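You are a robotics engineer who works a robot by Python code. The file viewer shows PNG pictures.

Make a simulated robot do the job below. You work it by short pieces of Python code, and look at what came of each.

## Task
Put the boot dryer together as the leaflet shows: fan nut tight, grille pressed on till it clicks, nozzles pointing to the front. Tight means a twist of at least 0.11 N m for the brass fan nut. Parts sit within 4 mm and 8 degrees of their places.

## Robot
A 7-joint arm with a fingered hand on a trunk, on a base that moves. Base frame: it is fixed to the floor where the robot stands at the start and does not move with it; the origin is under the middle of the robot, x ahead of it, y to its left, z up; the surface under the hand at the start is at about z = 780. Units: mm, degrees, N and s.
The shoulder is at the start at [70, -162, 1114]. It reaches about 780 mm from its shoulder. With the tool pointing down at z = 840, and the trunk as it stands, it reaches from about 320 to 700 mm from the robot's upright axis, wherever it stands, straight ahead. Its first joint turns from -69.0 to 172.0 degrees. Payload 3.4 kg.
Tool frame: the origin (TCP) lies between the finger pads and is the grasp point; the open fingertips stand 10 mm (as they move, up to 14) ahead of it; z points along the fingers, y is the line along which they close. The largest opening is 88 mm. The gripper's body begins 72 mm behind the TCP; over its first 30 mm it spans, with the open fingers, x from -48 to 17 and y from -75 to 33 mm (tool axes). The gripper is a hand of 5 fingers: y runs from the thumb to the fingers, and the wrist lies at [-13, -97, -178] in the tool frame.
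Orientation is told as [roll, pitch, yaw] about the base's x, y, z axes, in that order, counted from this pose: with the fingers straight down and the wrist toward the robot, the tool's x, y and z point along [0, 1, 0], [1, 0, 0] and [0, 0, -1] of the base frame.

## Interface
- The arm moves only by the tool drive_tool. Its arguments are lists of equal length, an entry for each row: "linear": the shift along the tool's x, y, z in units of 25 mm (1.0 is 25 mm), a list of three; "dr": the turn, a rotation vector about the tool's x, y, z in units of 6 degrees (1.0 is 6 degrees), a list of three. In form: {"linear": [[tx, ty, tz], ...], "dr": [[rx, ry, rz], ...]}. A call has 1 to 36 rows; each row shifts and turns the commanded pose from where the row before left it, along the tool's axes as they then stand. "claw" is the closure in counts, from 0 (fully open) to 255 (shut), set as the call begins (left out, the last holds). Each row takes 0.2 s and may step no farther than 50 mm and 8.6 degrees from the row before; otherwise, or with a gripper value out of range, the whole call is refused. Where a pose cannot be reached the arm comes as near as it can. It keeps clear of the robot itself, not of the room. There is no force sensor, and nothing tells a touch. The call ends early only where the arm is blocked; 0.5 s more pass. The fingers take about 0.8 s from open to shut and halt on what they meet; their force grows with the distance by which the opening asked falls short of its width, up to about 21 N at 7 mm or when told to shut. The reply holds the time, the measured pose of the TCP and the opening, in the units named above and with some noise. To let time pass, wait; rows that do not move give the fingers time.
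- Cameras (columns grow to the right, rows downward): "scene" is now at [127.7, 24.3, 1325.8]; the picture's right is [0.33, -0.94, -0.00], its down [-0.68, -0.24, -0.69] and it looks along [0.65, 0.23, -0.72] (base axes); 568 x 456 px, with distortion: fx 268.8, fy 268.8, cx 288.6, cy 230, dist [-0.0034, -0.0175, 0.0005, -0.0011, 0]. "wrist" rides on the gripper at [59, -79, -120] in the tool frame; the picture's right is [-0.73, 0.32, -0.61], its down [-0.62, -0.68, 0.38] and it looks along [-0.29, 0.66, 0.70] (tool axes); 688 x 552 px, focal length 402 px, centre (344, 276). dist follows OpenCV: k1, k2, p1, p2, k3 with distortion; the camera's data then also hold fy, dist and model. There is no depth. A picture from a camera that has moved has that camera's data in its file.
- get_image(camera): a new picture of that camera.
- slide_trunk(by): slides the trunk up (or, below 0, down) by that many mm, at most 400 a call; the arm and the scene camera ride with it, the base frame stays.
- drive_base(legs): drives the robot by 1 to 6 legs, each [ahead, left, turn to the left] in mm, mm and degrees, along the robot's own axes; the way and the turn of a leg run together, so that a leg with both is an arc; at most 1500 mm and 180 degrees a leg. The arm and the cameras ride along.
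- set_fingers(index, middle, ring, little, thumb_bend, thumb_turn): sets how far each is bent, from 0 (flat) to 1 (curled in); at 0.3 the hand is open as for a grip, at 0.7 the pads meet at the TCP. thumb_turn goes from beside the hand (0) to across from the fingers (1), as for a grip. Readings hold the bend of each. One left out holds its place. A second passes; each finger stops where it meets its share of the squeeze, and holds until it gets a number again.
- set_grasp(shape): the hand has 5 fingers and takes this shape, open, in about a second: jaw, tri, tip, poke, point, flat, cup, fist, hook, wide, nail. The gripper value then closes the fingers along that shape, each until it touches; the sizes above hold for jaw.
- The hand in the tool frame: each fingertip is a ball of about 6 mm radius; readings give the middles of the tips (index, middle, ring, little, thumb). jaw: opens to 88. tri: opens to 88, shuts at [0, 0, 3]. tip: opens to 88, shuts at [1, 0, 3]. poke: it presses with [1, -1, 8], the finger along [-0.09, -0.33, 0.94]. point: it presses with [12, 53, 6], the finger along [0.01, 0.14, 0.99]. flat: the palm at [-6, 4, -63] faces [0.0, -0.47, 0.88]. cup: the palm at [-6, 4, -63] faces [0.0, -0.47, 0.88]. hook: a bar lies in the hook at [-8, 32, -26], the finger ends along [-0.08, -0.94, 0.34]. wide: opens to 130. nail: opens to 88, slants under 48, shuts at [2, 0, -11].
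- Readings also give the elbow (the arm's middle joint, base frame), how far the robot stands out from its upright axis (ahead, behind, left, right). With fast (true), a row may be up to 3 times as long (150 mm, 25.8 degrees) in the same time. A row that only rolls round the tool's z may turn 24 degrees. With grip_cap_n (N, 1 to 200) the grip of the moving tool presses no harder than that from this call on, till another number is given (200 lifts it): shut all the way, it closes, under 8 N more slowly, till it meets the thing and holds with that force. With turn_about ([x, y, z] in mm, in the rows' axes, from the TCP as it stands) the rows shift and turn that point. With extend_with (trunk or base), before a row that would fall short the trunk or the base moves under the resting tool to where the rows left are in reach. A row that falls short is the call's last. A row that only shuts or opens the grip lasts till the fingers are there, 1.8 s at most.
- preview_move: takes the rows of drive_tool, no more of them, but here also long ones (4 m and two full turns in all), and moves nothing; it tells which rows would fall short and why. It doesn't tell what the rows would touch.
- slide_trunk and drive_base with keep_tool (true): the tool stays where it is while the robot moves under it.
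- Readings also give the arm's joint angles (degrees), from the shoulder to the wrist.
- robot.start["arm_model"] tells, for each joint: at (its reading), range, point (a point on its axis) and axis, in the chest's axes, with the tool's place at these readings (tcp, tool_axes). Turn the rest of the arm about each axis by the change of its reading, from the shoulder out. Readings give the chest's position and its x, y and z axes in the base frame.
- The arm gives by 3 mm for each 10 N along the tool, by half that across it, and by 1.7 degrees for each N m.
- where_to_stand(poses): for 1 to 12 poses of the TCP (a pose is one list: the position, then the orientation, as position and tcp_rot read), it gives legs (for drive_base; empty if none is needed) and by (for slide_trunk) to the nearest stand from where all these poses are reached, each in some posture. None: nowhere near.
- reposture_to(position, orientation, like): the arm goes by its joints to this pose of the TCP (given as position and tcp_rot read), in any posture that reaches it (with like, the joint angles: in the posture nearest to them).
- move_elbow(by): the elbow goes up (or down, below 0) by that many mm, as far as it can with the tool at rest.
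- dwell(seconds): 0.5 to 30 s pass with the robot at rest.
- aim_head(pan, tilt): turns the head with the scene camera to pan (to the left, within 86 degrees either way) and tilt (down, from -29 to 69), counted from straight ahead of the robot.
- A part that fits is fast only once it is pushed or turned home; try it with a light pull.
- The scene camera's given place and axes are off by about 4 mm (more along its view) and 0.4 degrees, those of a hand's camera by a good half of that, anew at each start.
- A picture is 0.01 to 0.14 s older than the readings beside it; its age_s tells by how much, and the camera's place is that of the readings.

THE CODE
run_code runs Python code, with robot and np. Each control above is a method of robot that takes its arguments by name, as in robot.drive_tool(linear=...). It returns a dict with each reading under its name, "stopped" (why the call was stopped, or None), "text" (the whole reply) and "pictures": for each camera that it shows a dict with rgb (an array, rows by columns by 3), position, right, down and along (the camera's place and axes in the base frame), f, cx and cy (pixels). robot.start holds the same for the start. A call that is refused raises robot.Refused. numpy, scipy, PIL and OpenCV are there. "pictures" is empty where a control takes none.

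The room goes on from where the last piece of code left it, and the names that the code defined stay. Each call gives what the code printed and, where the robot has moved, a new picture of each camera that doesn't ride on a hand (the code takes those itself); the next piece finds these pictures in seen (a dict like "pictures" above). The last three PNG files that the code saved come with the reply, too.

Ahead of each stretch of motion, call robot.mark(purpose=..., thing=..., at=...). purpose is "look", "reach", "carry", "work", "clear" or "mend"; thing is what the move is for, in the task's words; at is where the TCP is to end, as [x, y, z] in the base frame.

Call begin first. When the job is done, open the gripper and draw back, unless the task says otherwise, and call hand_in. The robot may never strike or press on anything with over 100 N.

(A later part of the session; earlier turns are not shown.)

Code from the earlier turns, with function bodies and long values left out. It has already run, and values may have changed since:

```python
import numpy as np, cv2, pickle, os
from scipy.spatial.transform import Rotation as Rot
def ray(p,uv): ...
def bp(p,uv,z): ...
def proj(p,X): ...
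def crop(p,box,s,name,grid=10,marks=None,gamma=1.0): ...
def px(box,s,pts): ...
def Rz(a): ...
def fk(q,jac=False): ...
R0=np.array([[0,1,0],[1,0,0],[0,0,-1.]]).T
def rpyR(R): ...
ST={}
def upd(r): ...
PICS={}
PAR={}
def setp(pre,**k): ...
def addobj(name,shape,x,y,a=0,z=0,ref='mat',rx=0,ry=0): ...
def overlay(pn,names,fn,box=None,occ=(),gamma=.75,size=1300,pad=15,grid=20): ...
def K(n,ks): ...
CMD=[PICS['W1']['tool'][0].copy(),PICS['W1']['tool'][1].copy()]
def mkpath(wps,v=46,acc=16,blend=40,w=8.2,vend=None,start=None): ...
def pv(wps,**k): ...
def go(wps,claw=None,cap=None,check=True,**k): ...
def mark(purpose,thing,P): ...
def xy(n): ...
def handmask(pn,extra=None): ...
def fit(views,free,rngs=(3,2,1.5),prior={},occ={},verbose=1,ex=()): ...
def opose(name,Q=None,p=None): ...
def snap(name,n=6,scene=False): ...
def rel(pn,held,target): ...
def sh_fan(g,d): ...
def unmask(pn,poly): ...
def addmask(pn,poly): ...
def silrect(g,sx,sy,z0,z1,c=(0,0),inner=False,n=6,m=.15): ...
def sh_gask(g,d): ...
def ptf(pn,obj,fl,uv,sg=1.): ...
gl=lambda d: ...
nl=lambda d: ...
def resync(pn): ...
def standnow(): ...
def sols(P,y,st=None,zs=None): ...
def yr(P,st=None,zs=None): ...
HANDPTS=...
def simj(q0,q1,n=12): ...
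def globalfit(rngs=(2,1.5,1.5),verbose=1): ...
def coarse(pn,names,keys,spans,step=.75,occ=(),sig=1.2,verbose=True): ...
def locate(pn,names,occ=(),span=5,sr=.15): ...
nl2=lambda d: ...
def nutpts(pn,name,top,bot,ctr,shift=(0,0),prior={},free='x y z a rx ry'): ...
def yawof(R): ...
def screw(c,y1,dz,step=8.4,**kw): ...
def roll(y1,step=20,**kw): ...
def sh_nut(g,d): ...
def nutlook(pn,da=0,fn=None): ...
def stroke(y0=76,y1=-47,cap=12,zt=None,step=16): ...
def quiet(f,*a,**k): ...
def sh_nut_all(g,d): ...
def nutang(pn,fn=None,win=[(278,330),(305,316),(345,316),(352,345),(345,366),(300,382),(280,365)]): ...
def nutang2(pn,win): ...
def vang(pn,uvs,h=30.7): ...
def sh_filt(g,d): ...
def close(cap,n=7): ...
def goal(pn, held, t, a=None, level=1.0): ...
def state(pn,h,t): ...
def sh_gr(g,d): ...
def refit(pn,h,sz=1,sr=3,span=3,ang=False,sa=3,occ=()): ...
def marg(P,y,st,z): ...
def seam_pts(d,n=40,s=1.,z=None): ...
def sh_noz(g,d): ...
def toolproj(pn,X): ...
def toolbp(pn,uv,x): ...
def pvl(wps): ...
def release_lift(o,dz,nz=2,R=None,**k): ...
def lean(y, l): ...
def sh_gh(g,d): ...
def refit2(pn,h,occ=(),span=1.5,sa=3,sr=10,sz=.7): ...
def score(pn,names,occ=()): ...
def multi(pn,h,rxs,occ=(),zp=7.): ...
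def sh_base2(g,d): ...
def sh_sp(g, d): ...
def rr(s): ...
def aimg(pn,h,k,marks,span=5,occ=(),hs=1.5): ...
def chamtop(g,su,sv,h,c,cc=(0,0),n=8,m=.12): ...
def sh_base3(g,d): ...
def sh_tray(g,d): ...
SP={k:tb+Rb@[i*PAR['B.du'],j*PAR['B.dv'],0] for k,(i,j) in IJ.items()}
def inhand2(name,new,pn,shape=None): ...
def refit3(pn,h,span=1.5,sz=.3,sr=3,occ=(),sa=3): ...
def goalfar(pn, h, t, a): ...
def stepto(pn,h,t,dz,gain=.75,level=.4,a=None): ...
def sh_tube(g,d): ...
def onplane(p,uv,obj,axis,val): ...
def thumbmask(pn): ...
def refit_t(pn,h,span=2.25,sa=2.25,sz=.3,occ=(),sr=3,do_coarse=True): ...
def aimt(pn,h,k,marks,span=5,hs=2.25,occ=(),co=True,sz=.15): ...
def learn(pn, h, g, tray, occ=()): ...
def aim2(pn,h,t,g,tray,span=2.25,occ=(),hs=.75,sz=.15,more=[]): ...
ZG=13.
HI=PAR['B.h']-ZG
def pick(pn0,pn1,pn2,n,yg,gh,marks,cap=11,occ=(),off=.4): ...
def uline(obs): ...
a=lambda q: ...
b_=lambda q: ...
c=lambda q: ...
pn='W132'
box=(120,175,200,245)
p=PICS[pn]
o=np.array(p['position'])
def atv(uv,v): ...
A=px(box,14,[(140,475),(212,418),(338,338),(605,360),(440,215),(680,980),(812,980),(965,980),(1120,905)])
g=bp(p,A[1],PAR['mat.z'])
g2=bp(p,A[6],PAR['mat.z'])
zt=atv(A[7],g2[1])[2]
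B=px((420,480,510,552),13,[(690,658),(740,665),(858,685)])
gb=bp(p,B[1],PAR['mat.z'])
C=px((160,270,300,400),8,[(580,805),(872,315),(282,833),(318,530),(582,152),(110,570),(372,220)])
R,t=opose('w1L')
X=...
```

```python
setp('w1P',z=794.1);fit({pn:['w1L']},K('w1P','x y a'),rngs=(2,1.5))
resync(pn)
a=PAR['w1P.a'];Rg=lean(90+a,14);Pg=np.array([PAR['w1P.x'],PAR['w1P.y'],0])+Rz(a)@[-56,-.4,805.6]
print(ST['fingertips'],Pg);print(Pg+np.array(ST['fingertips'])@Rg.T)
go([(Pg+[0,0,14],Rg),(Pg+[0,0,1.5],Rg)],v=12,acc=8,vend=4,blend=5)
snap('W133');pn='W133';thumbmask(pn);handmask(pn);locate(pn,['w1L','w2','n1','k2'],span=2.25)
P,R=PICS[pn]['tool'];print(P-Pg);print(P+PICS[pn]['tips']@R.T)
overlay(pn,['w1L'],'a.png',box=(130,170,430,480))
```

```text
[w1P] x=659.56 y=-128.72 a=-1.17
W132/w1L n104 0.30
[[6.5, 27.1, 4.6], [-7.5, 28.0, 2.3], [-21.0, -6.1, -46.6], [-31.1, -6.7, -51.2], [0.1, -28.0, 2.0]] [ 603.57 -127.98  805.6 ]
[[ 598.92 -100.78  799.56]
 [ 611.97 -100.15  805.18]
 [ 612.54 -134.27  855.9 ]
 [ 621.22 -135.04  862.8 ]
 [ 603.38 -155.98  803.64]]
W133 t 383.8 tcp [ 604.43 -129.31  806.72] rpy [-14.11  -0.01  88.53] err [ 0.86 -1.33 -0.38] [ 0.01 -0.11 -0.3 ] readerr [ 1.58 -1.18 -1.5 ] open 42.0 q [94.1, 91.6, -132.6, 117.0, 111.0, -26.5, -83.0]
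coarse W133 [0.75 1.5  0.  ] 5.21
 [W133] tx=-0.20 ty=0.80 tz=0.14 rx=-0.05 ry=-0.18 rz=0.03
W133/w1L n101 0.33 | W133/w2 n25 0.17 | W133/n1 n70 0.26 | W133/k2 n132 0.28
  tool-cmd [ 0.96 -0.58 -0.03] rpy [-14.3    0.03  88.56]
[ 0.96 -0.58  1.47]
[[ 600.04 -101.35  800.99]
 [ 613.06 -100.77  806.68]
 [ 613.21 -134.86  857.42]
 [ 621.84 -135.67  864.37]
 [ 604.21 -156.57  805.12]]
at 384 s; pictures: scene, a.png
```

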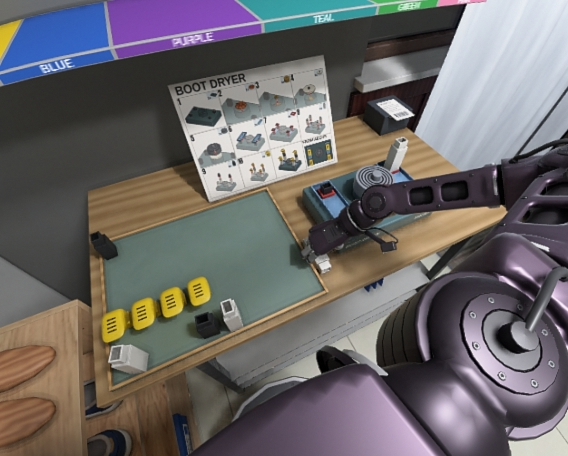

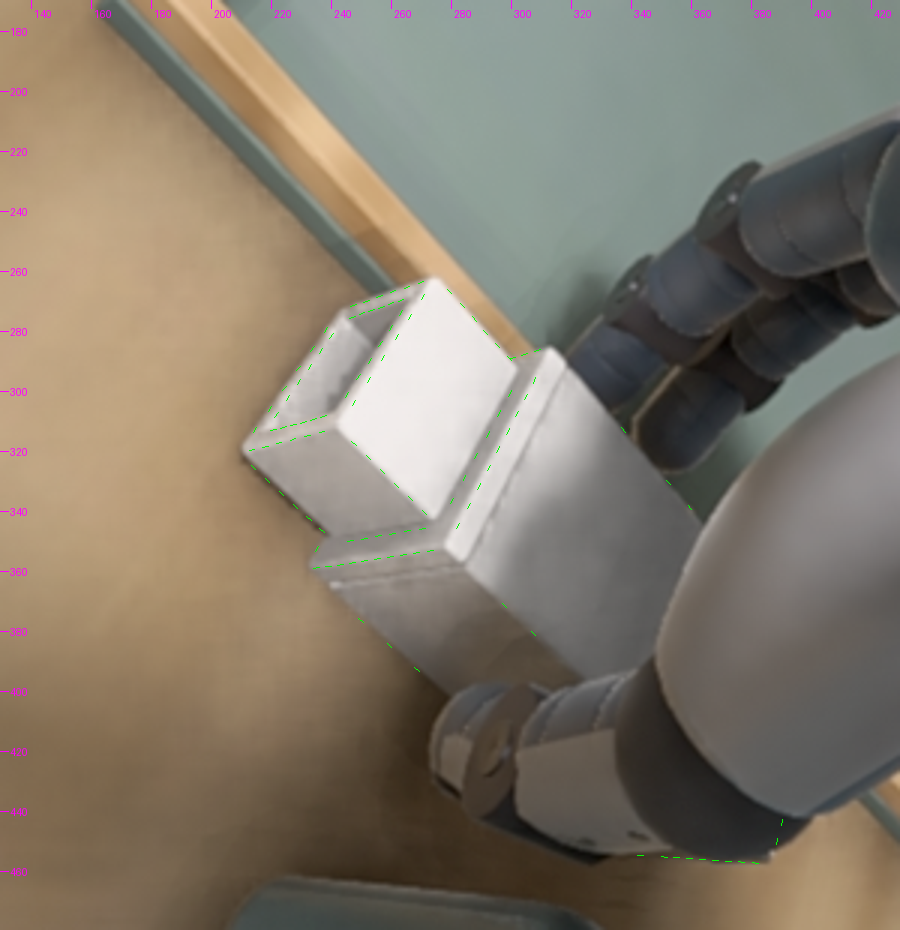

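```python
for n in ['W118','W119','W120','W121','W122','W128','W129','W130','W131']:
    if n in PICS:
        p=PICS[n];print(n,p['tool'][0],rpyR(p['tool'][1]),[list(p['tips'][i]) for i in (0,1,4)])
crop(PICS['W130'],(150,150,500,480),3.5,'a.png',grid=20,gamma=.8)
print([round(PAR[k],2) for k in K('w1H','x y z rx ry a')],[round(PAR[k],2) for k in K('w4H','x y z rx ry a')],xy('w1'),PAR['w1.a'])
```

```text
W118 [840.78  30.58 849.62] [-0.27 -0.   76.87] [[np.float64(7.6), np.float64(16.7), np.float64(3.0)], [np.float64(-6.9), np.float64(17.1), np.float64(2.5)], [np.float64(-0.4), np.float64(-18.5), np.float64(2.4)]]
W119 [ 746.24 -428.8   957.56] [-0.45 -0.37 -0.4 ] [[np.float64(7.0), np.float64(16.0), np.float64(3.7)], [np.float64(-6.4), np.float64(16.9), np.float64(3.3)], [np.float64(0.7), np.float64(-18.3), np.float64(3.1)]]
W120 [ 745.04 -430.85  933.47] [ 0.97 -0.97  0.69] [[np.float64(7.0), np.float64(16.0), np.float64(3.7)], [np.float64(-6.4), np.float64(16.9), np.float64(3.3)], [np.float64(-0.1), np.float64(-18.3), np.float64(3.5)]]
W121 [ 746.62 -430.82  927.11] [ 1.37 -0.86  0.42] [[np.float64(8.1), np.float64(15.9), np.float64(3.2)], [np.float64(-8.0), np.float64(17.7), np.float64(4.3)], [np.float64(-0.9), np.float64(-17.9), np.float64(2.6)]]
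W122 [ 746.32 -430.08  910.87] [ 0.86 -1.42 -1.09] [[np.float64(8.4), np.float64(15.4), np.float64(3.0)], [np.float64(-7.1), np.float64(15.4), np.float64(2.6)], [np.float64(-0.2), np.float64(-18.0), np.float64(1.7)]]
W128 [648.07 -83.08 894.42] [-0.06 -0.18 -2.8 ] [[np.float64(8.0), np.float64(26.1), np.float64(4.1)], [np.float64(-6.5), np.float64(25.5), np.float64(3.4)], [np.float64(-0.3), np.float64(-27.6), np.float64(2.1)]]
W129 [645.52 -85.57 847.72] [ 0.08 -0.27 -2.69] [[np.float64(8.0), np.float64(26.1), np.float64(4.1)], [np.float64(-6.5), np.float64(25.5), np.float64(3.4)], [np.float64(-0.3), np.float64(-27.6), np.float64(2.1)]]
W130 [643.81 -83.29 847.53] [ 0.07 -0.2  -2.64] [[np.float64(8.1), np.float64(14.2), np.float64(3.9)], [np.float64(-8.1), np.float64(15.7), np.float64(3.3)], [np.float64(-0.3), np.float64(-20.1), np.float64(2.0)]]
W131 [ 642.3  -429.65  955.64] [ 0.1   0.48 -0.97] [[np.float64(7.8), np.float64(1.0), np.float64(2.6)], [np.float64(-8.1), np.float64(0.4), np.float64(3.4)], [np.float64(0.5), np.float64(-1.3), np.float64(2.0)]]
[-1.6, 2.11, -60.93, -1.25, -2.73, 1.91] [-2.97, -1.99, -61.55, -1.1, 1.83, 1.29] [644.92 -83.57 786.64] -2.6336271940203626
at 384 s; pictures: a.png
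```

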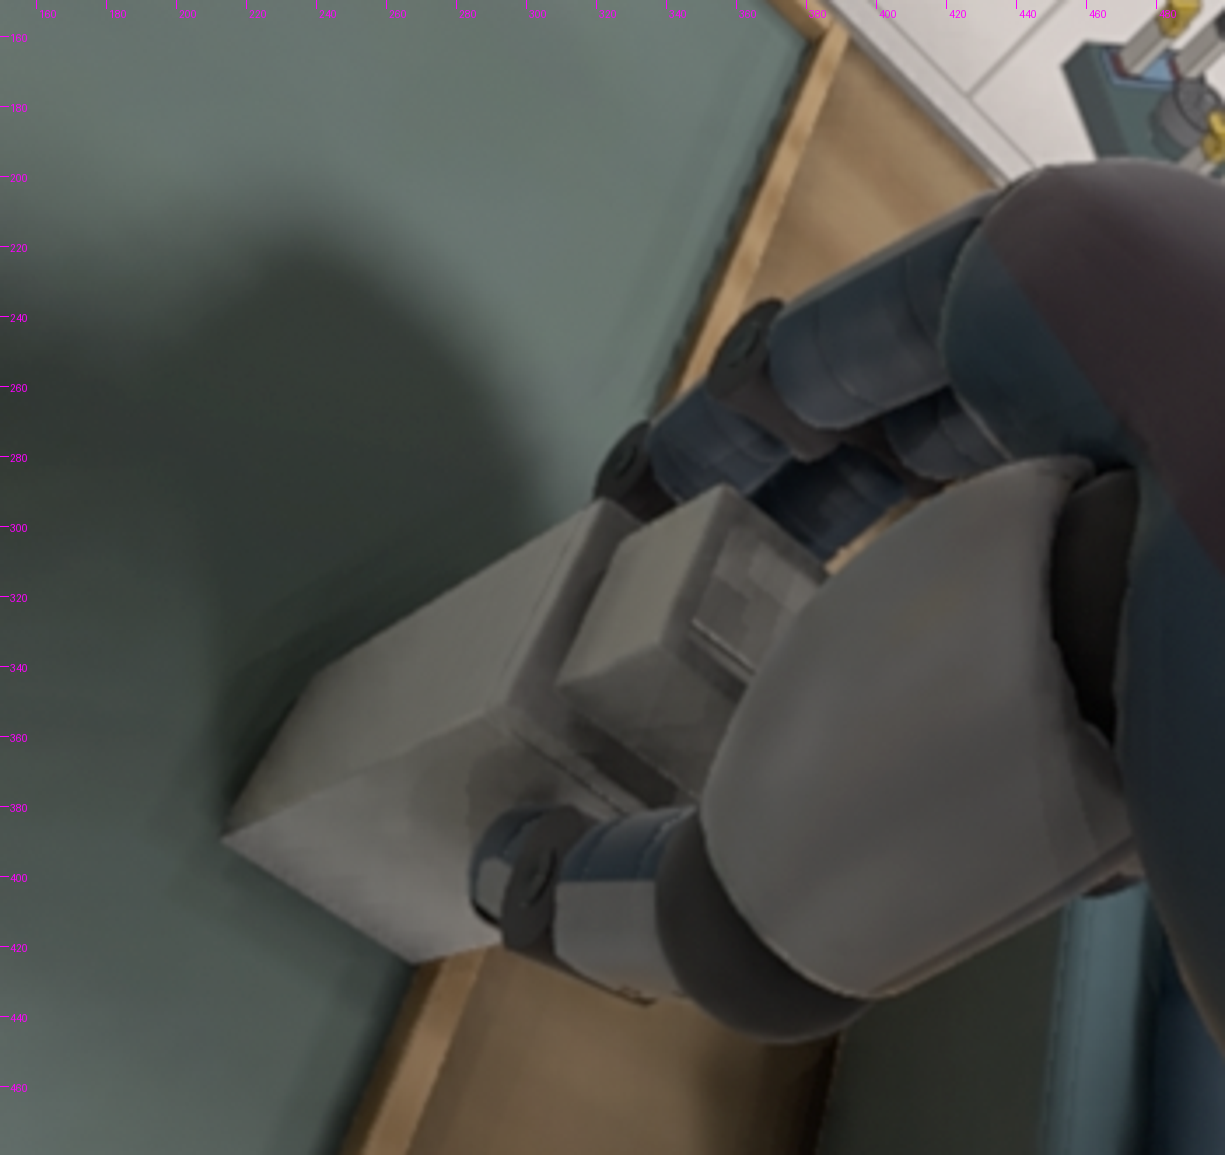

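```python
resync('W133')
Rg=lean(90+a,10);Pg=np.array([PAR['w1P.x'],PAR['w1P.y'],0])+Rz(a)@[-55,0,804.7]
r=pv([(Pg,Rg)],v=4,acc=4)
if 'every row' in r['text']:
    go([(Pg,Rg)],v=12,acc=12,vend=12,w=2)
    snap('W134');pn='W134';locate(pn,['w1L','w2','n1','k2'],span=1.5)
    P,R=PICS[pn]['tool'];print(P-Pg);print(P+PICS[pn]['tips']@R.T)
    overlay(pn,['w1L'],'a.png',box=(130,170,430,480))
```

```text
2 rows: every row is in reach
fingertips at the last pose, as now bent (base frame): [[605.0, 41.0, 799.0], [620.0, 44.0, 802.0], [630.0, 13.0, 854.0], [639.0, 13.0, 860.0], [623.0, -12.0, 802.0]]
W134 t 385.1 tcp [ 603.52 -128.05  804.75] rpy [-10.1   -0.18  88.66] err [-1.06 -0.45  0.05] [ 0.17 -0.1  -0.17] readerr [ 0.28  0.26 -0.9 ] open 42.0 q [93.9, 89.3, -132.2, 114.7, 115.2, -29.6, -83.4]
coarse W134 [ 0.75  0.75 -0.75] 5.28
 [W134] tx=0.13 ty=0.61 tz=-0.25 rx=-0.07 ry=-0.14 rz=-0.02
W134/w1L n99 0.33 | W134/w2 n23 0.23 | W134/n1 n69 0.27 | W134/k2 n132 0.27
  tool-cmd [-0.64 -0.   -0.1 ] rpy [-10.24  -0.11  88.64]
[-0.64 -0.   -0.1 ]
[[ 599.   -100.37  798.97]
 [ 612.38  -99.79  803.72]
 [ 616.16 -134.09  854.18]
 [ 625.27 -134.92  860.5 ]
 [ 603.53 -155.6   802.56]]
at 385 s; pictures: scene, a.png
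```

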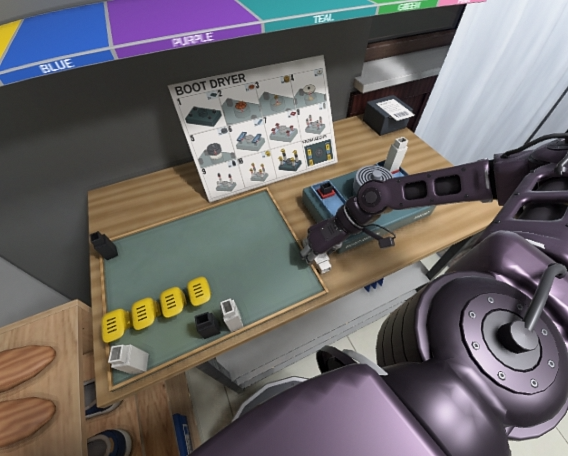

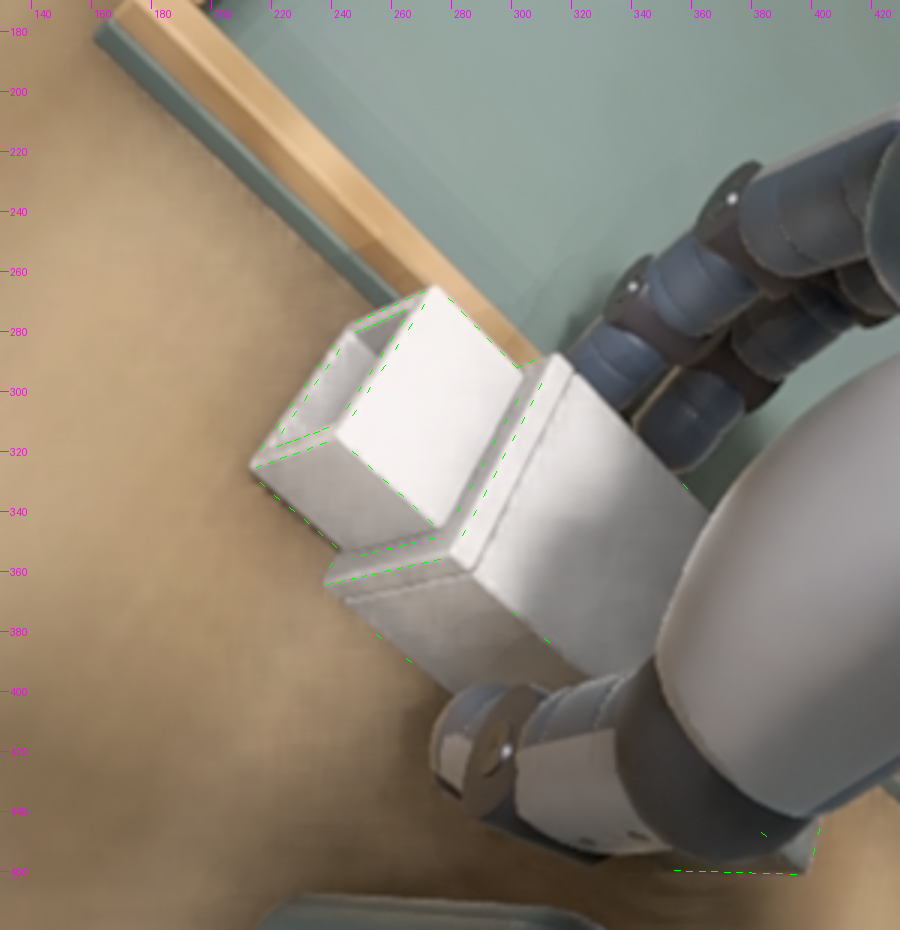

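```python
resync('W134')
close(9,n=6)
snap('W135');pn='W135';thumbmask(pn)
# in-hand model of the lying tube
R,t=opose('w1L');P,Rt=PICS['W134']['tool'];Rh=Rt@R0.T;l=Rh.T@(t-P);Rl=Rh.T@R
best=None
for aa in (90,-90):
    Rc=Rot.from_rotvec(np.radians([-90,0,0])).as_matrix()@Rz(aa);Rp=Rl@Rc.T;rv=np.degrees(Rot.from_matrix(Rp).as_rotvec())
    if best is None or np.linalg.norm(rv)<np.linalg.norm(best[1]):best=(aa,rv)
print(best,l)
# parent origin at the grip height on the tube's axis
addobj('w1Q','Nul',0,0,best[1][2],0,ref='hand',rx=best[1][0],ry=best[1][1])
lo=l+Rl[:,2]*55;setp('w1Q',x=lo[0],y=lo[1],z=lo[2]);addobj('w1M','Wt',0,-55,best[0],0,ref='w1Q',rx=-90)
print(opose('w1M',None,PICS['W134'])[1],t)
def refitM(pn,span=1.5,occ=()):
    coarse(pn,['w1M'],K('w1Q','x y z a'),[span,span,span,3],step=[.75,.75,.75,1.5],occ=occ)
    fit({pn:['w1M']},K('w1Q','x y z rx ry a'),rngs=(2.5,2,1.5),prior={k:(PAR[k],3 if k[-2:] in('rx','ry','.a') else 2) for k in K('w1Q','x y z rx ry a')},occ={pn:occ})
print([round(PAR[k],2) for k in K('w1Q','x y z rx ry a')]);refitM(pn)
overlay(pn,['w1M'],'a.png',box=(130,170,430,480))
```

```text
closed t 387.3 32.2 [[7.3, 24.2, 4.3], [-8.3, 21.3, 2.7], [1.1, -19.1, 2.2]]
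W135 t 387.3 tcp [ 603.14 -126.56  805.97] rpy [-10.07  -0.37  88.59] err [-0.79  1.04  1.37] [ 0.37 -0.07 -0.25] readerr [-0.37  0.88  0.3 ] open 32.2 q [93.8, 89.4, -132.2, 114.7, 115.5, -29.4, -83.6]
(-90, array([10.24,  0.09,  0.2 ])) [  0.18 -52.89 -20.22]
[ 659.56 -128.72  794.1 ] [ 659.56 -128.72  794.1 ]
[-0.0, 1.24, -10.45, 10.24, 0.09, 0.2]
coarse W135 [ 1.5   0.75  0.75 -3.  ] 4.52
 [w1Q] x=1.19 y=1.93 z=-10.01 rx=10.05 ry=1.33(0.3) a=-4.38
W135/w1M n109 0.51
at 387 s; pictures: scene, a.png
```

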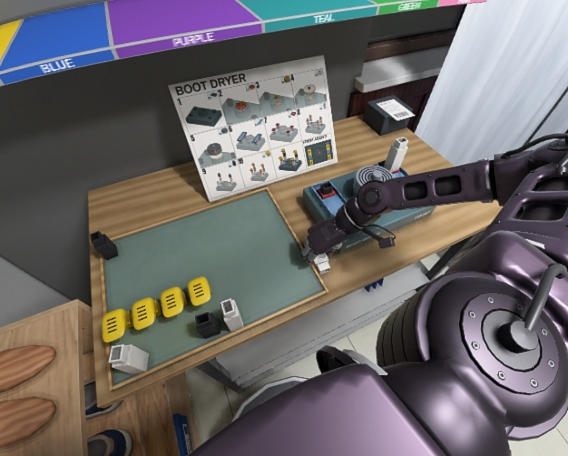

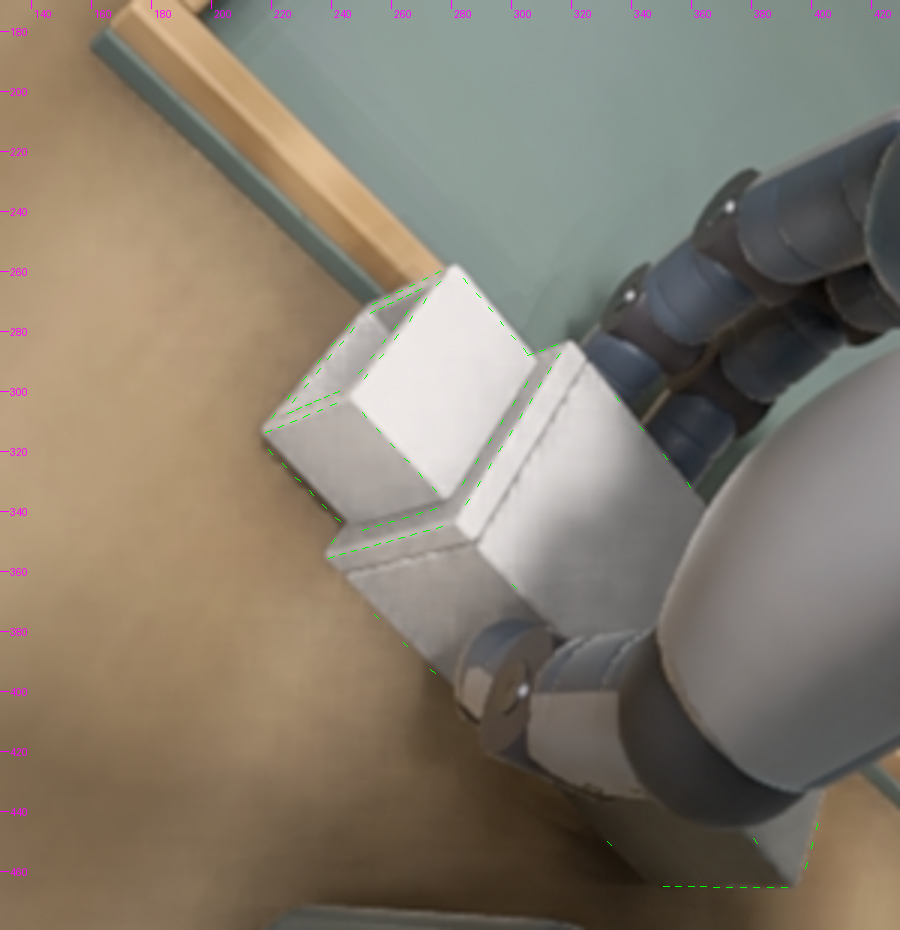

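```python
go([(CMD[0]+[0,-1,14],None)],v=4,acc=2.5,vend=4)
snap('W136');pn='W136';thumbmask(pn);print(ST['fingertips']);refitM(pn,2.25)
overlay(pn,['w1M'],'a.png',box=(130,170,430,500))
print(opose('w1M',None,PICS[pn])[1])
```

```text
W136 t 388.8 tcp [ 603.61 -130.46  819.06] rpy [-10.23  -0.2   88.65] err [-0.32 -1.85  0.46] [ 0.2  -0.23 -0.19] readerr [ 1.21 -0.55 -0.4 ] open 30.1 q [95.1, 91.6, -130.0, 116.2, 113.1, -33.1, -80.7]
[[6.7, 21.0, 3.6], [-6.8, 20.2, 3.1], [-20.8, -3.6, -55.4], [-31.4, -5.0, -58.8], [-0.5, -20.7, 1.4]]
coarse W136 [-0.75 -1.5   0.    3.  ] 4.71
 [w1Q] x=-0.12 y=1.51 z=-9.95 rx=13.90 ry=-0.87(0.3) a=-0.72
W136/w1M n108 0.31
[ 658.74 -132.42  805.46]
at 389 s; pictures: scene, a.png
```

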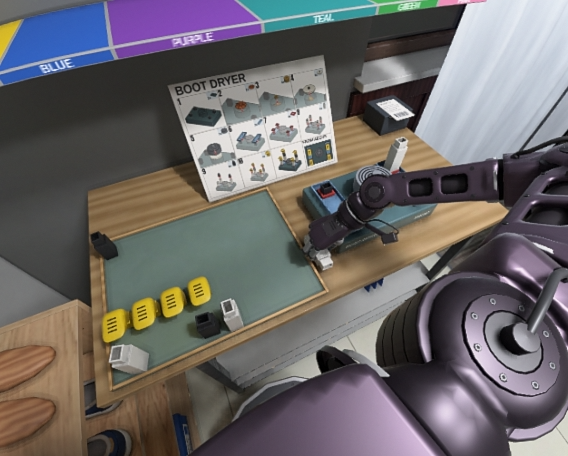

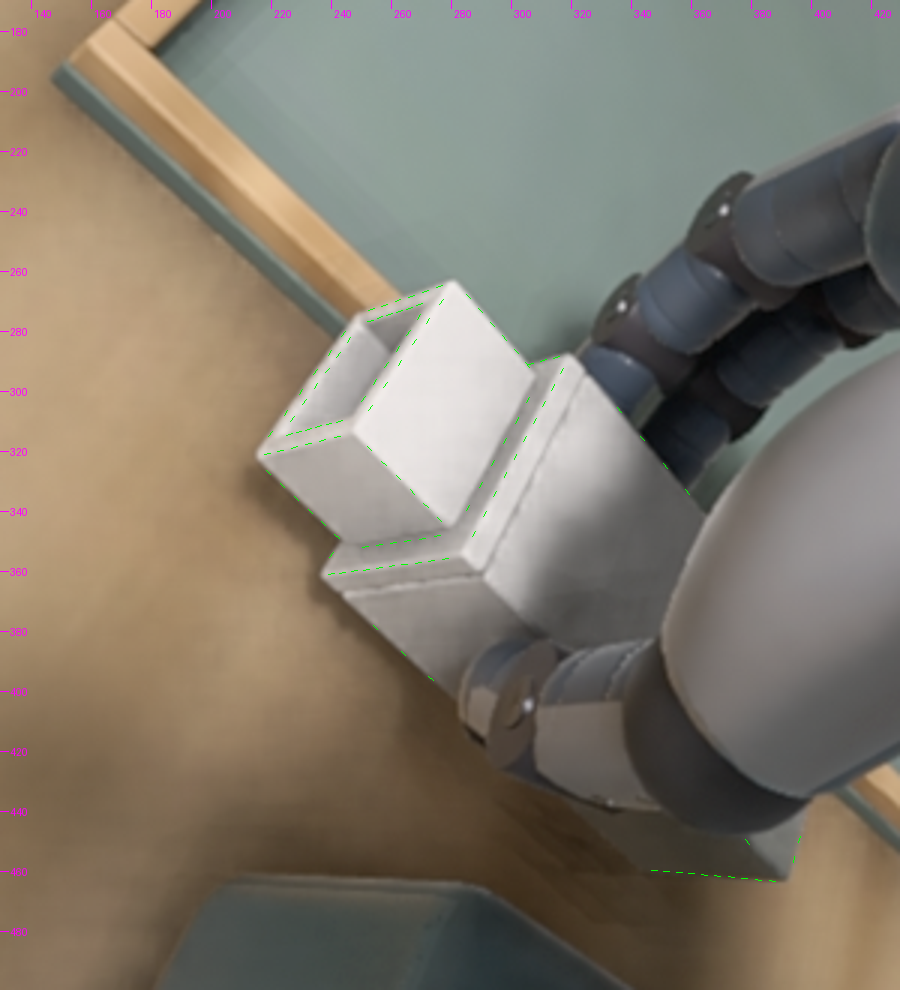

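```python
upd(robot.dwell(seconds=1.5))
snap('W137');pn='W137';thumbmask(pn);print(ST['fingertips'][:2],ST['fingertips'][4]);refitM(pn,.75)
# joint-space guide for the turn upright
q0=np.array(ST['joint angles'])
def hold_goal(pn,t,a,z_off=0):
    R,t0=opose('w1M',None,PICS[pn]);Pt,Rt=PICS[pn]['tool'];D=Rz(a)@R.T
    return np.array(t)+D@(Pt-t0),D@Rt
for aa in(0,180):
    Pf,Rf=hold_goal(pn,SP['FR']+[0,0,33+25],aa);print(aa,Pf,Rf[:,2],Rf[:,0])
```

```text
W137 t 390.3 tcp [ 603.35 -130.    818.51] rpy [-10.2   -0.19  88.66] err [-0.59 -1.4  -0.09] [ 0.19 -0.2  -0.17] readerr [ 0.91 -0.07 -0.9 ] open 30.1 q [95.0, 91.5, -130.0, 116.2, 113.0, -32.9, -80.7]
[[6.7, 21.0, 3.6], [-6.8, 20.2, 3.1]] [0.4, -20.2, 2.1]
coarse W137 [-0.75  0.75  0.75  0.  ] 5.19
 [w1Q] x=-0.26 y=1.80 z=-9.65 rx=14.16 ry=-0.87(0.3) a=-1.05
W137/w1M n105 0.24
0 [ 652.11 -430.88  949.29] [-0.97 -0.01 -0.24] [-0.24 -0.02  0.97]
180 [ 632.54 -431.68  949.29] [ 0.97  0.01 -0.24] [0.24 0.02 0.97]
at 390 s; pictures: scene
```

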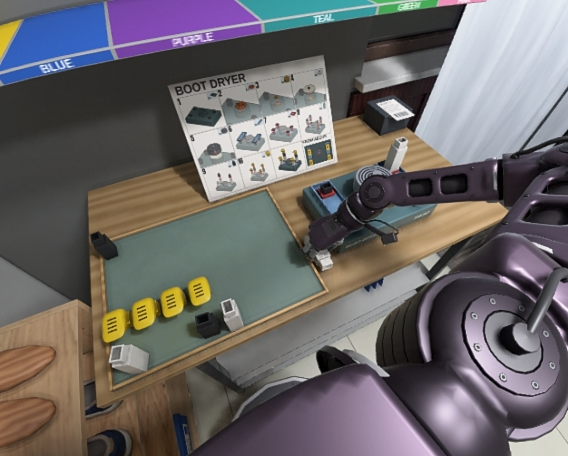

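```python
Pf,Rf=hold_goal(pn,SP['FR']+[0,0,33+25],180)
Q,E,m=sols(Pf,Rf);k=Q[:,5]<0;Qk=Q[k];i=np.abs(Qk-q0).sum(1).argmin();q1=Qk[i];print(q0,q1,m[k][i],E[k][i])
st,zs=standnow()
def fkT(q):
    P,R=fk(np.array(q));return Rz(st[2])@P+[st[0],st[1],zs],Rz(st[2])@R
Rs=[]
for f in np.linspace(0,1,9):
    P,R=fkT(q0*(1-f)+q1*f);Rs.append(R);print('%.2f'%f,P.round(),'z',R[:,2].round(2),'x',R[:,0].round(2))
Ps=[(615,-132,900),(640,-150,960),(655,-190,990),(660,-235,1000),(660,-280,1003),(655,-325,1003),(648,-370,1000),(638,-415,985)]
wp=[(CMD[0]+[0,0,40],None)]+[(np.array(Ps[j],float),Rs[j]) for j in range(1,8)]+[(Pf,Rf)]
ps=mkpath(wp,v=40,acc=10,w=7.5,vend=8,blend=25);print(len(ps))
r=pv(wp,v=40,acc=10,w=7.5,vend=8,blend=25)
Rm,tm=opose('w1M',None,PICS[pn]);Pt,Rt=PICS[pn]['tool'];TUBE=np.array([[x,y,z] for x in(-13.5,13.5) for y in(-16.5,16.5) for z in(0,92)])@Rm.T+tm;TUBE=(TUBE-Pt)@Rt
for P,R in ps:
    H=P+HANDPTS@R.T;Tb=P+TUBE@R.T;j=H[:,2].argmin();print(P.round(),'hand low',H[j].round(),'maxu',H[:,0].max().round(),'tube low',Tb[Tb[:,2].argmin()].round())
```

```text
[  95.    91.5 -130.   116.2  113.   -32.9  -80.7] [  93.17  120.85 -130.12  112.82  -34.96  -48.05 -153.98] 16.879653249756387 [ 240.46 -344.64 1129.51]
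0.00 [ 603. -128.  820.] z [ 0.18 -0.01 -0.98] x [-0.98  0.02 -0.18]
0.12 [ 614. -184.  805.] z [ 0.41 -0.17 -0.89] x [-0.89 -0.28 -0.36]
0.25 [ 626. -241.  802.] z [ 0.62 -0.28 -0.74] x [-0.71 -0.59 -0.38]
0.38 [ 636. -294.  811.] z [ 0.78 -0.3  -0.55] x [-0.49 -0.84 -0.23]
0.50 [ 644. -340.  830.] z [ 0.88 -0.27 -0.39] x [-0.27 -0.96  0.04]
0.62 [ 647. -378.  856.] z [ 0.95 -0.19 -0.27] x [-0.08 -0.93  0.37]
0.75 [ 647. -407.  887.] z [ 0.97 -0.09 -0.21] x [ 0.08 -0.73  0.68]
0.88 [ 641. -424.  919.] z [ 0.98 -0.02 -0.21] x [ 0.18 -0.39  0.9 ]
1.00 [ 633. -432.  949.] z [ 0.97  0.01 -0.24] x [0.24 0.02 0.97]
31
31 rows: every row is in reach
fingertips at the last pose, as now bent (base frame): [[724.0, -292.0, 956.0], [721.0, -292.0, 943.0], [657.0, -283.0, 943.0], [651.0, -284.0, 934.0], [711.0, -252.0, 949.0]]
[ 604. -129.  826.] hand low [ 600. -108.  816.] maxu 641.0 tube low [ 657. -147.  798.]
[ 604. -129.  842.] hand low [ 600. -108.  832.] maxu 642.0 tube low [ 657. -147.  815.]
[ 607. -131.  867.] hand low [ 603. -110.  856.] maxu 643.0 tube low [ 662. -116.  840.]
[ 617. -136.  896.] hand low [ 612. -117.  884.] maxu 646.0 tube low [ 580. -124.  871.]
[ 628. -143.  927.] hand low [ 623. -125.  913.] maxu 649.0 tube low [ 593. -136.  899.]
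[ 639. -150.  955.] hand low [ 633. -134.  940.] maxu 654.0 tube low [ 605. -148.  924.]
[ 644. -162.  969.] hand low [ 639. -147.  951.] maxu 656.0 tube low [ 612. -165.  936.]
[ 649. -174.  978.] hand low [ 643. -162.  959.] maxu 660.0 tube low [ 619. -182.  944.]
[ 654. -187.  987.] hand low [ 648. -176.  967.] maxu 666.0 tube low [ 627. -200.  952.]
[ 656. -200.  992.] hand low [ 651. -192.  971.] maxu 669.0 tube low [ 632. -219.  958.]
[ 658. -214.  995.] hand low [ 653. -209.  973.] maxu 672.0 tube low [ 636. -238.  962.]
[ 659. -229.  999.] hand low [ 655. -226.  976.] maxu 674.0 tube low [ 641. -257.  967.]
[ 660. -243. 1001.] hand low [ 656. -242.  977.] maxu 675.0 tube low [ 645. -275.  971.]
[ 660. -257. 1001.] hand low [ 657. -259.  978.] maxu 676.0 tube low [ 649. -293.  976.]
[ 660. -271. 1002.] hand low [ 658. -276.  979.] maxu 676.0 tube low [ 700. -233.  974.]
[ 659. -285. 1003.] hand low [ 661. -280.  980.] maxu 675.0 tube low [ 698. -247.  972.]
[ 658. -299. 1003.] hand low [ 660. -296.  979.] maxu 674.0 tube low [ 694. -262.  968.]
[ 656. -313. 1003.] hand low [ 595. -262.  975.] maxu 672.0 tube low [ 691. -278.  965.]
[ 655. -327. 1003.] hand low [ 590. -284.  969.] maxu 670.0 tube low [ 687. -294.  961.]
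[ 653. -341. 1002.] hand low [ 586. -306.  964.] maxu 667.0 tube low [ 683. -311.  956.]
[ 650. -355. 1001.] hand low [ 582. -328.  959.] maxu 664.0 tube low [ 680. -329.  952.]
[ 648. -369. 1000.] hand low [ 579. -351.  955.] maxu 661.0 tube low [ 676. -347.  948.]
[ 645. -383.  996.] hand low [ 575. -374.  950.] maxu 658.0 tube low [ 672. -366.  942.]
[ 642. -397.  991.] hand low [ 571. -397.  945.] maxu 654.0 tube low [ 668. -385.  935.]
[ 639. -410.  986.] hand low [ 568. -419.  942.] maxu 650.0 tube low [ 637. -400.  929.]
[ 637. -418.  978.] hand low [ 566. -436.  935.] maxu 647.0 tube low [ 634. -416.  920.]
[ 635. -423.  968.] hand low [ 565. -448.  929.] maxu 645.0 tube low [ 632. -427.  910.]
[ 634. -427.  960.] hand low [ 564. -457.  924.] maxu 644.0 tube low [ 631. -436.  903.]
[ 633. -429.  954.] hand low [ 563. -463.  921.] maxu 643.0 tube low [ 630. -442.  898.]
[ 633. -431.  951.] hand low [ 563. -467.  919.] maxu 643.0 tube low [ 629. -446.  895.]
[ 633. -432.  949.] hand low [ 563. -468.  918.] maxu 643.0 tube low [ 656. -415.  894.]
at 390 s; pictures: scene
```

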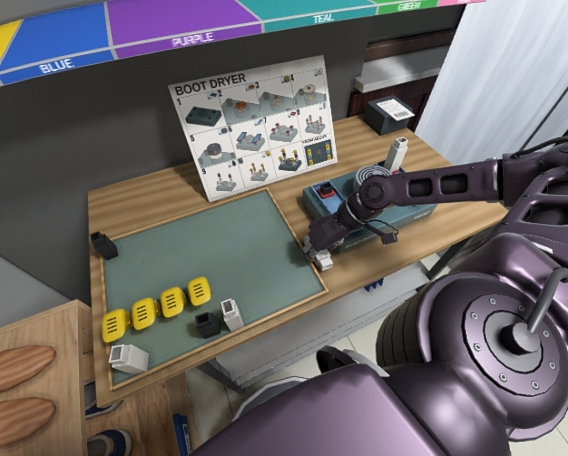

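```python
r=pv(wp+[(Pf-[0,0,50],Rf)],v=40,acc=10,w=7.5,vend=8,blend=25)
if 'every row' in r['text']:
    mark('mend','white tube',Pf-[0,0,45])
    go(wp,v=40,acc=10,w=7.5,vend=8,blend=25)
    snap('W138');pn='W138';thumbmask(pn);print(ST['opening'],ST['fingertips'])
    overlay(pn,['w1M','base','tBS','gFR','grL','wBR'],'a.png',box=(0,0,688,552))
```

```text
33 rows: every row is in reach
fingertips at the last pose, as now bent (base frame): [[725.0, -292.0, 906.0], [721.0, -292.0, 893.0], [657.0, -284.0, 893.0], [651.0, -284.0, 884.0], [712.0, -252.0, 899.0]]
W138 t 397.6 tcp [ 631.01 -431.11  949.3 ] rpy [ 76.01  -1.09 -89.38] err [-1.53  0.57  0.01] [-0.15 -0.19 -0.24] readerr [-1.03  1.11  1.01] open 29.6 q [73.9, 114.9, -121.7, 113.9, -36.3, -56.0, -141.9]
29.6 [[6.9, 22.0, 3.3], [-7.5, 19.8, 2.7], [-20.8, -3.6, -55.4], [-31.4, -5.0, -58.8], [-0.4, -20.0, 1.6]]
at 398 s; pictures: scene, a.png
```

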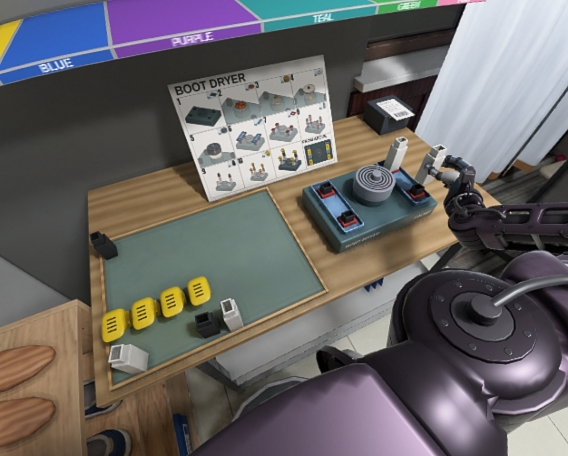

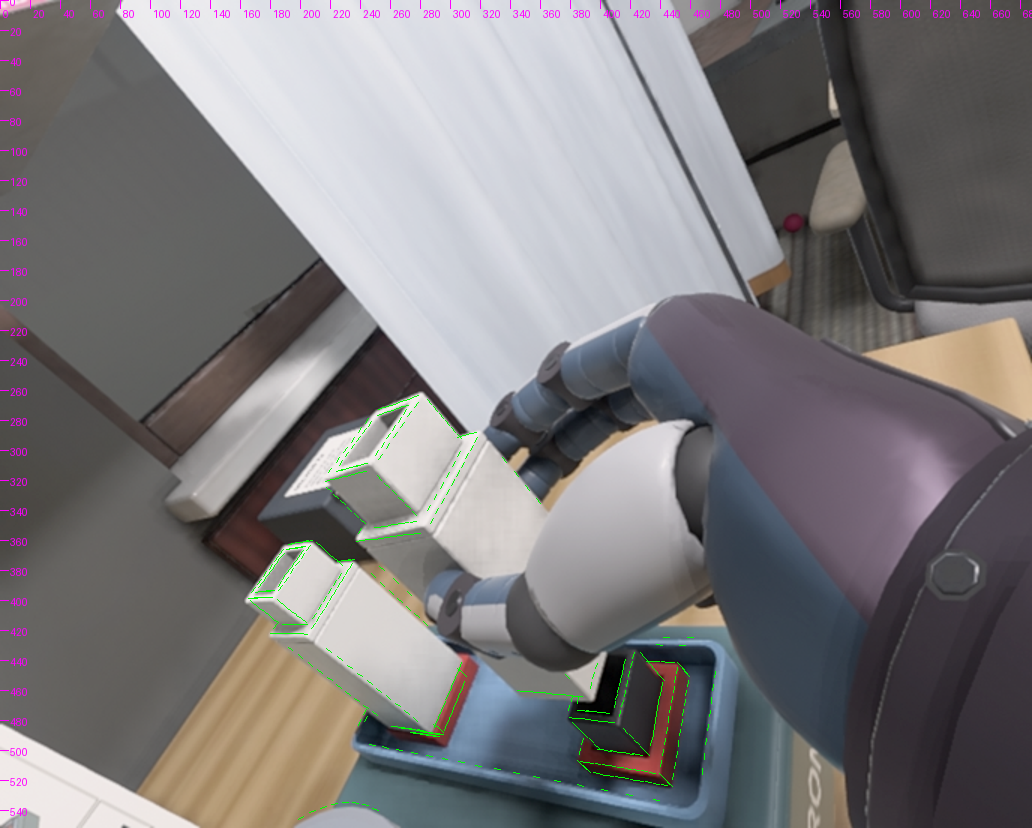

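```python
def lookM(pn,span=3,hs=.75):
    thumbmask(pn);m=PICS[pn]['mask']
    mm=m.astype(np.uint8);mm[449:,:440]=0;mm[440:,385:470]=0;PICS[pn]['mask']=mm>0
    refitM(pn,hs)
    locate(pn,['base','gFR','gBR','wBR','grL'],occ=['w1M','tBS'],span=span,sr=.15)
    R,t0=opose('w1M',None,PICS[pn]);print('to target',tFR-t0,'tilt',Rot.from_matrix(R@Rz(180)).as_euler('xyz',degrees=True))
tFR=SP['FR']+[.07,.13,ZG]
lookM('W138')
overlay('W138',['w1M','base','tBS','gFR','gBR','grL','wBR'],'a.png',box=(150,250,510,552),size=1500)
```

```text
coarse W138 [ 0.   0.   0.  -1.5] 5.12
 [w1Q] x=-0.56 y=1.77 z=-8.63 rx=11.90 ry=-0.42 a=-2.69
W138/w1M n118 0.45
coarse W138 [ 0.75 -1.5  -0.75] 5.55
 [W138] tx=0.69 ty=-1.34 tz=0.24(0.3) rx=0.27 ry=0.03 rz=-0.17
W138/base n46 0.48 | W138/gFR n95 0.19 | W138/gBR n55 0.25 | W138/wBR n146 0.36 | W138/grL n8 0.36
  tool-cmd [-1.11 -0.67 -0.18] rpy [ 75.98  -0.82 -89.55]
to target [  4.2   -1.16 -45.13] tilt [ 1.81  2.11 -0.  ]
at 398 s; pictures: a.png
```

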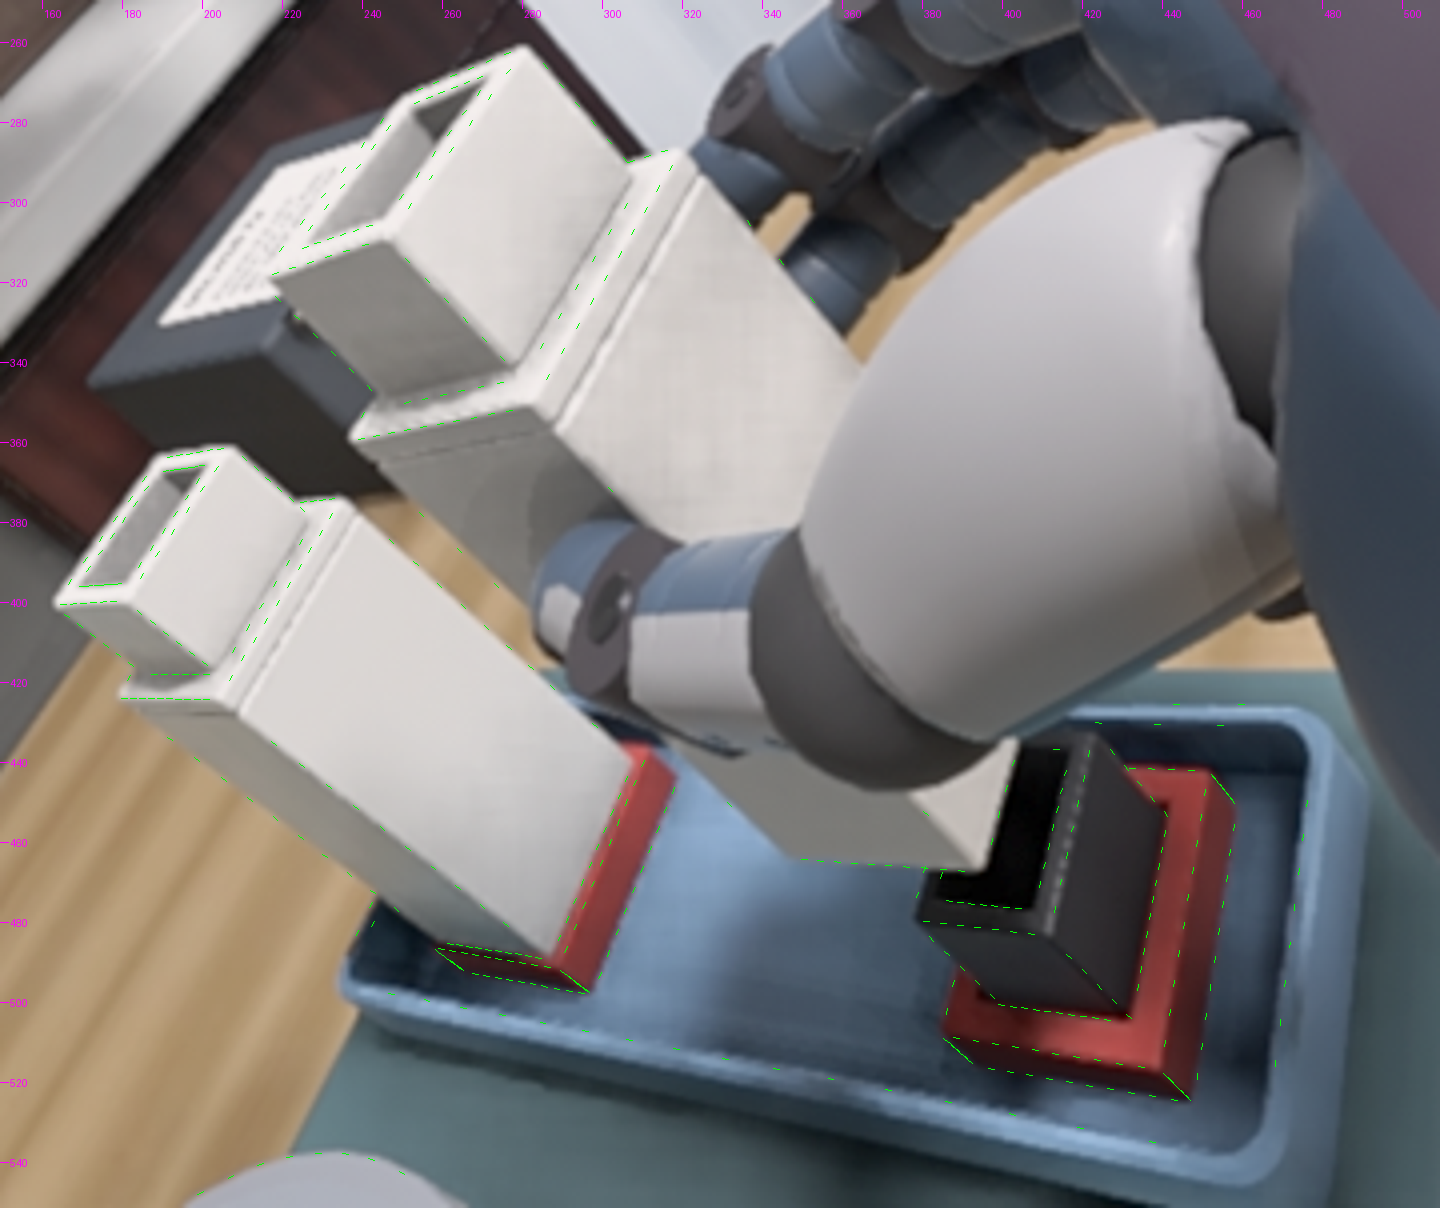

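```python
P,R=stepto('W138','w1M',tFR,HI+3,gain=.9,level=.8)
go([(P+[0,0,6],R),(P,R)],v=8,acc=6,vend=3,blend=4)
snap('W139');lookM('W139',span=1.5)
overlay('W139',['w1M','base','gFR','gBR','wBR'],'a.png',box=(150,250,510,552),size=1500,occ=['tBS'])
```

```text
W139 t 398.9 tcp [ 635.35 -430.85  928.85] rpy [ 77.78  -2.32 -89.36] err [0.67 0.47 1.91] [ 0.1  -0.29 -0.13] readerr [-0.56  0.54  1.06] open 29.6 q [74.2, 109.2, -128.4, 109.7, -40.7, -62.4, -134.7]
coarse W139 [0.   0.   0.75 0.  ] 5.48
 [w1Q] x=0.11 y=1.08 z=-9.68 rx=11.55 ry=-0.66 a=-3.06
W139/w1M n109 0.24
coarse W139 [-1.5  0.   0. ] 5.52
 [W139] tx=-0.53 ty=-0.72 tz=-1.08(0.3) rx=0.19 ry=-0.04 rz=-0.10
W139/base n13 0.41 | W139/gFR n89 0.19 | W139/gBR n54 0.25 | W139/wBR n149 0.38 | W139/grL n14 0.78
  tool-cmd [ 0.05 -0.17  0.63] rpy [ 77.82  -2.13 -89.46]
to target [ -1.46  -0.43 -22.94] tilt [ 0.86  0.6  -0.14]
at 399 s; pictures: scene, a.png
```

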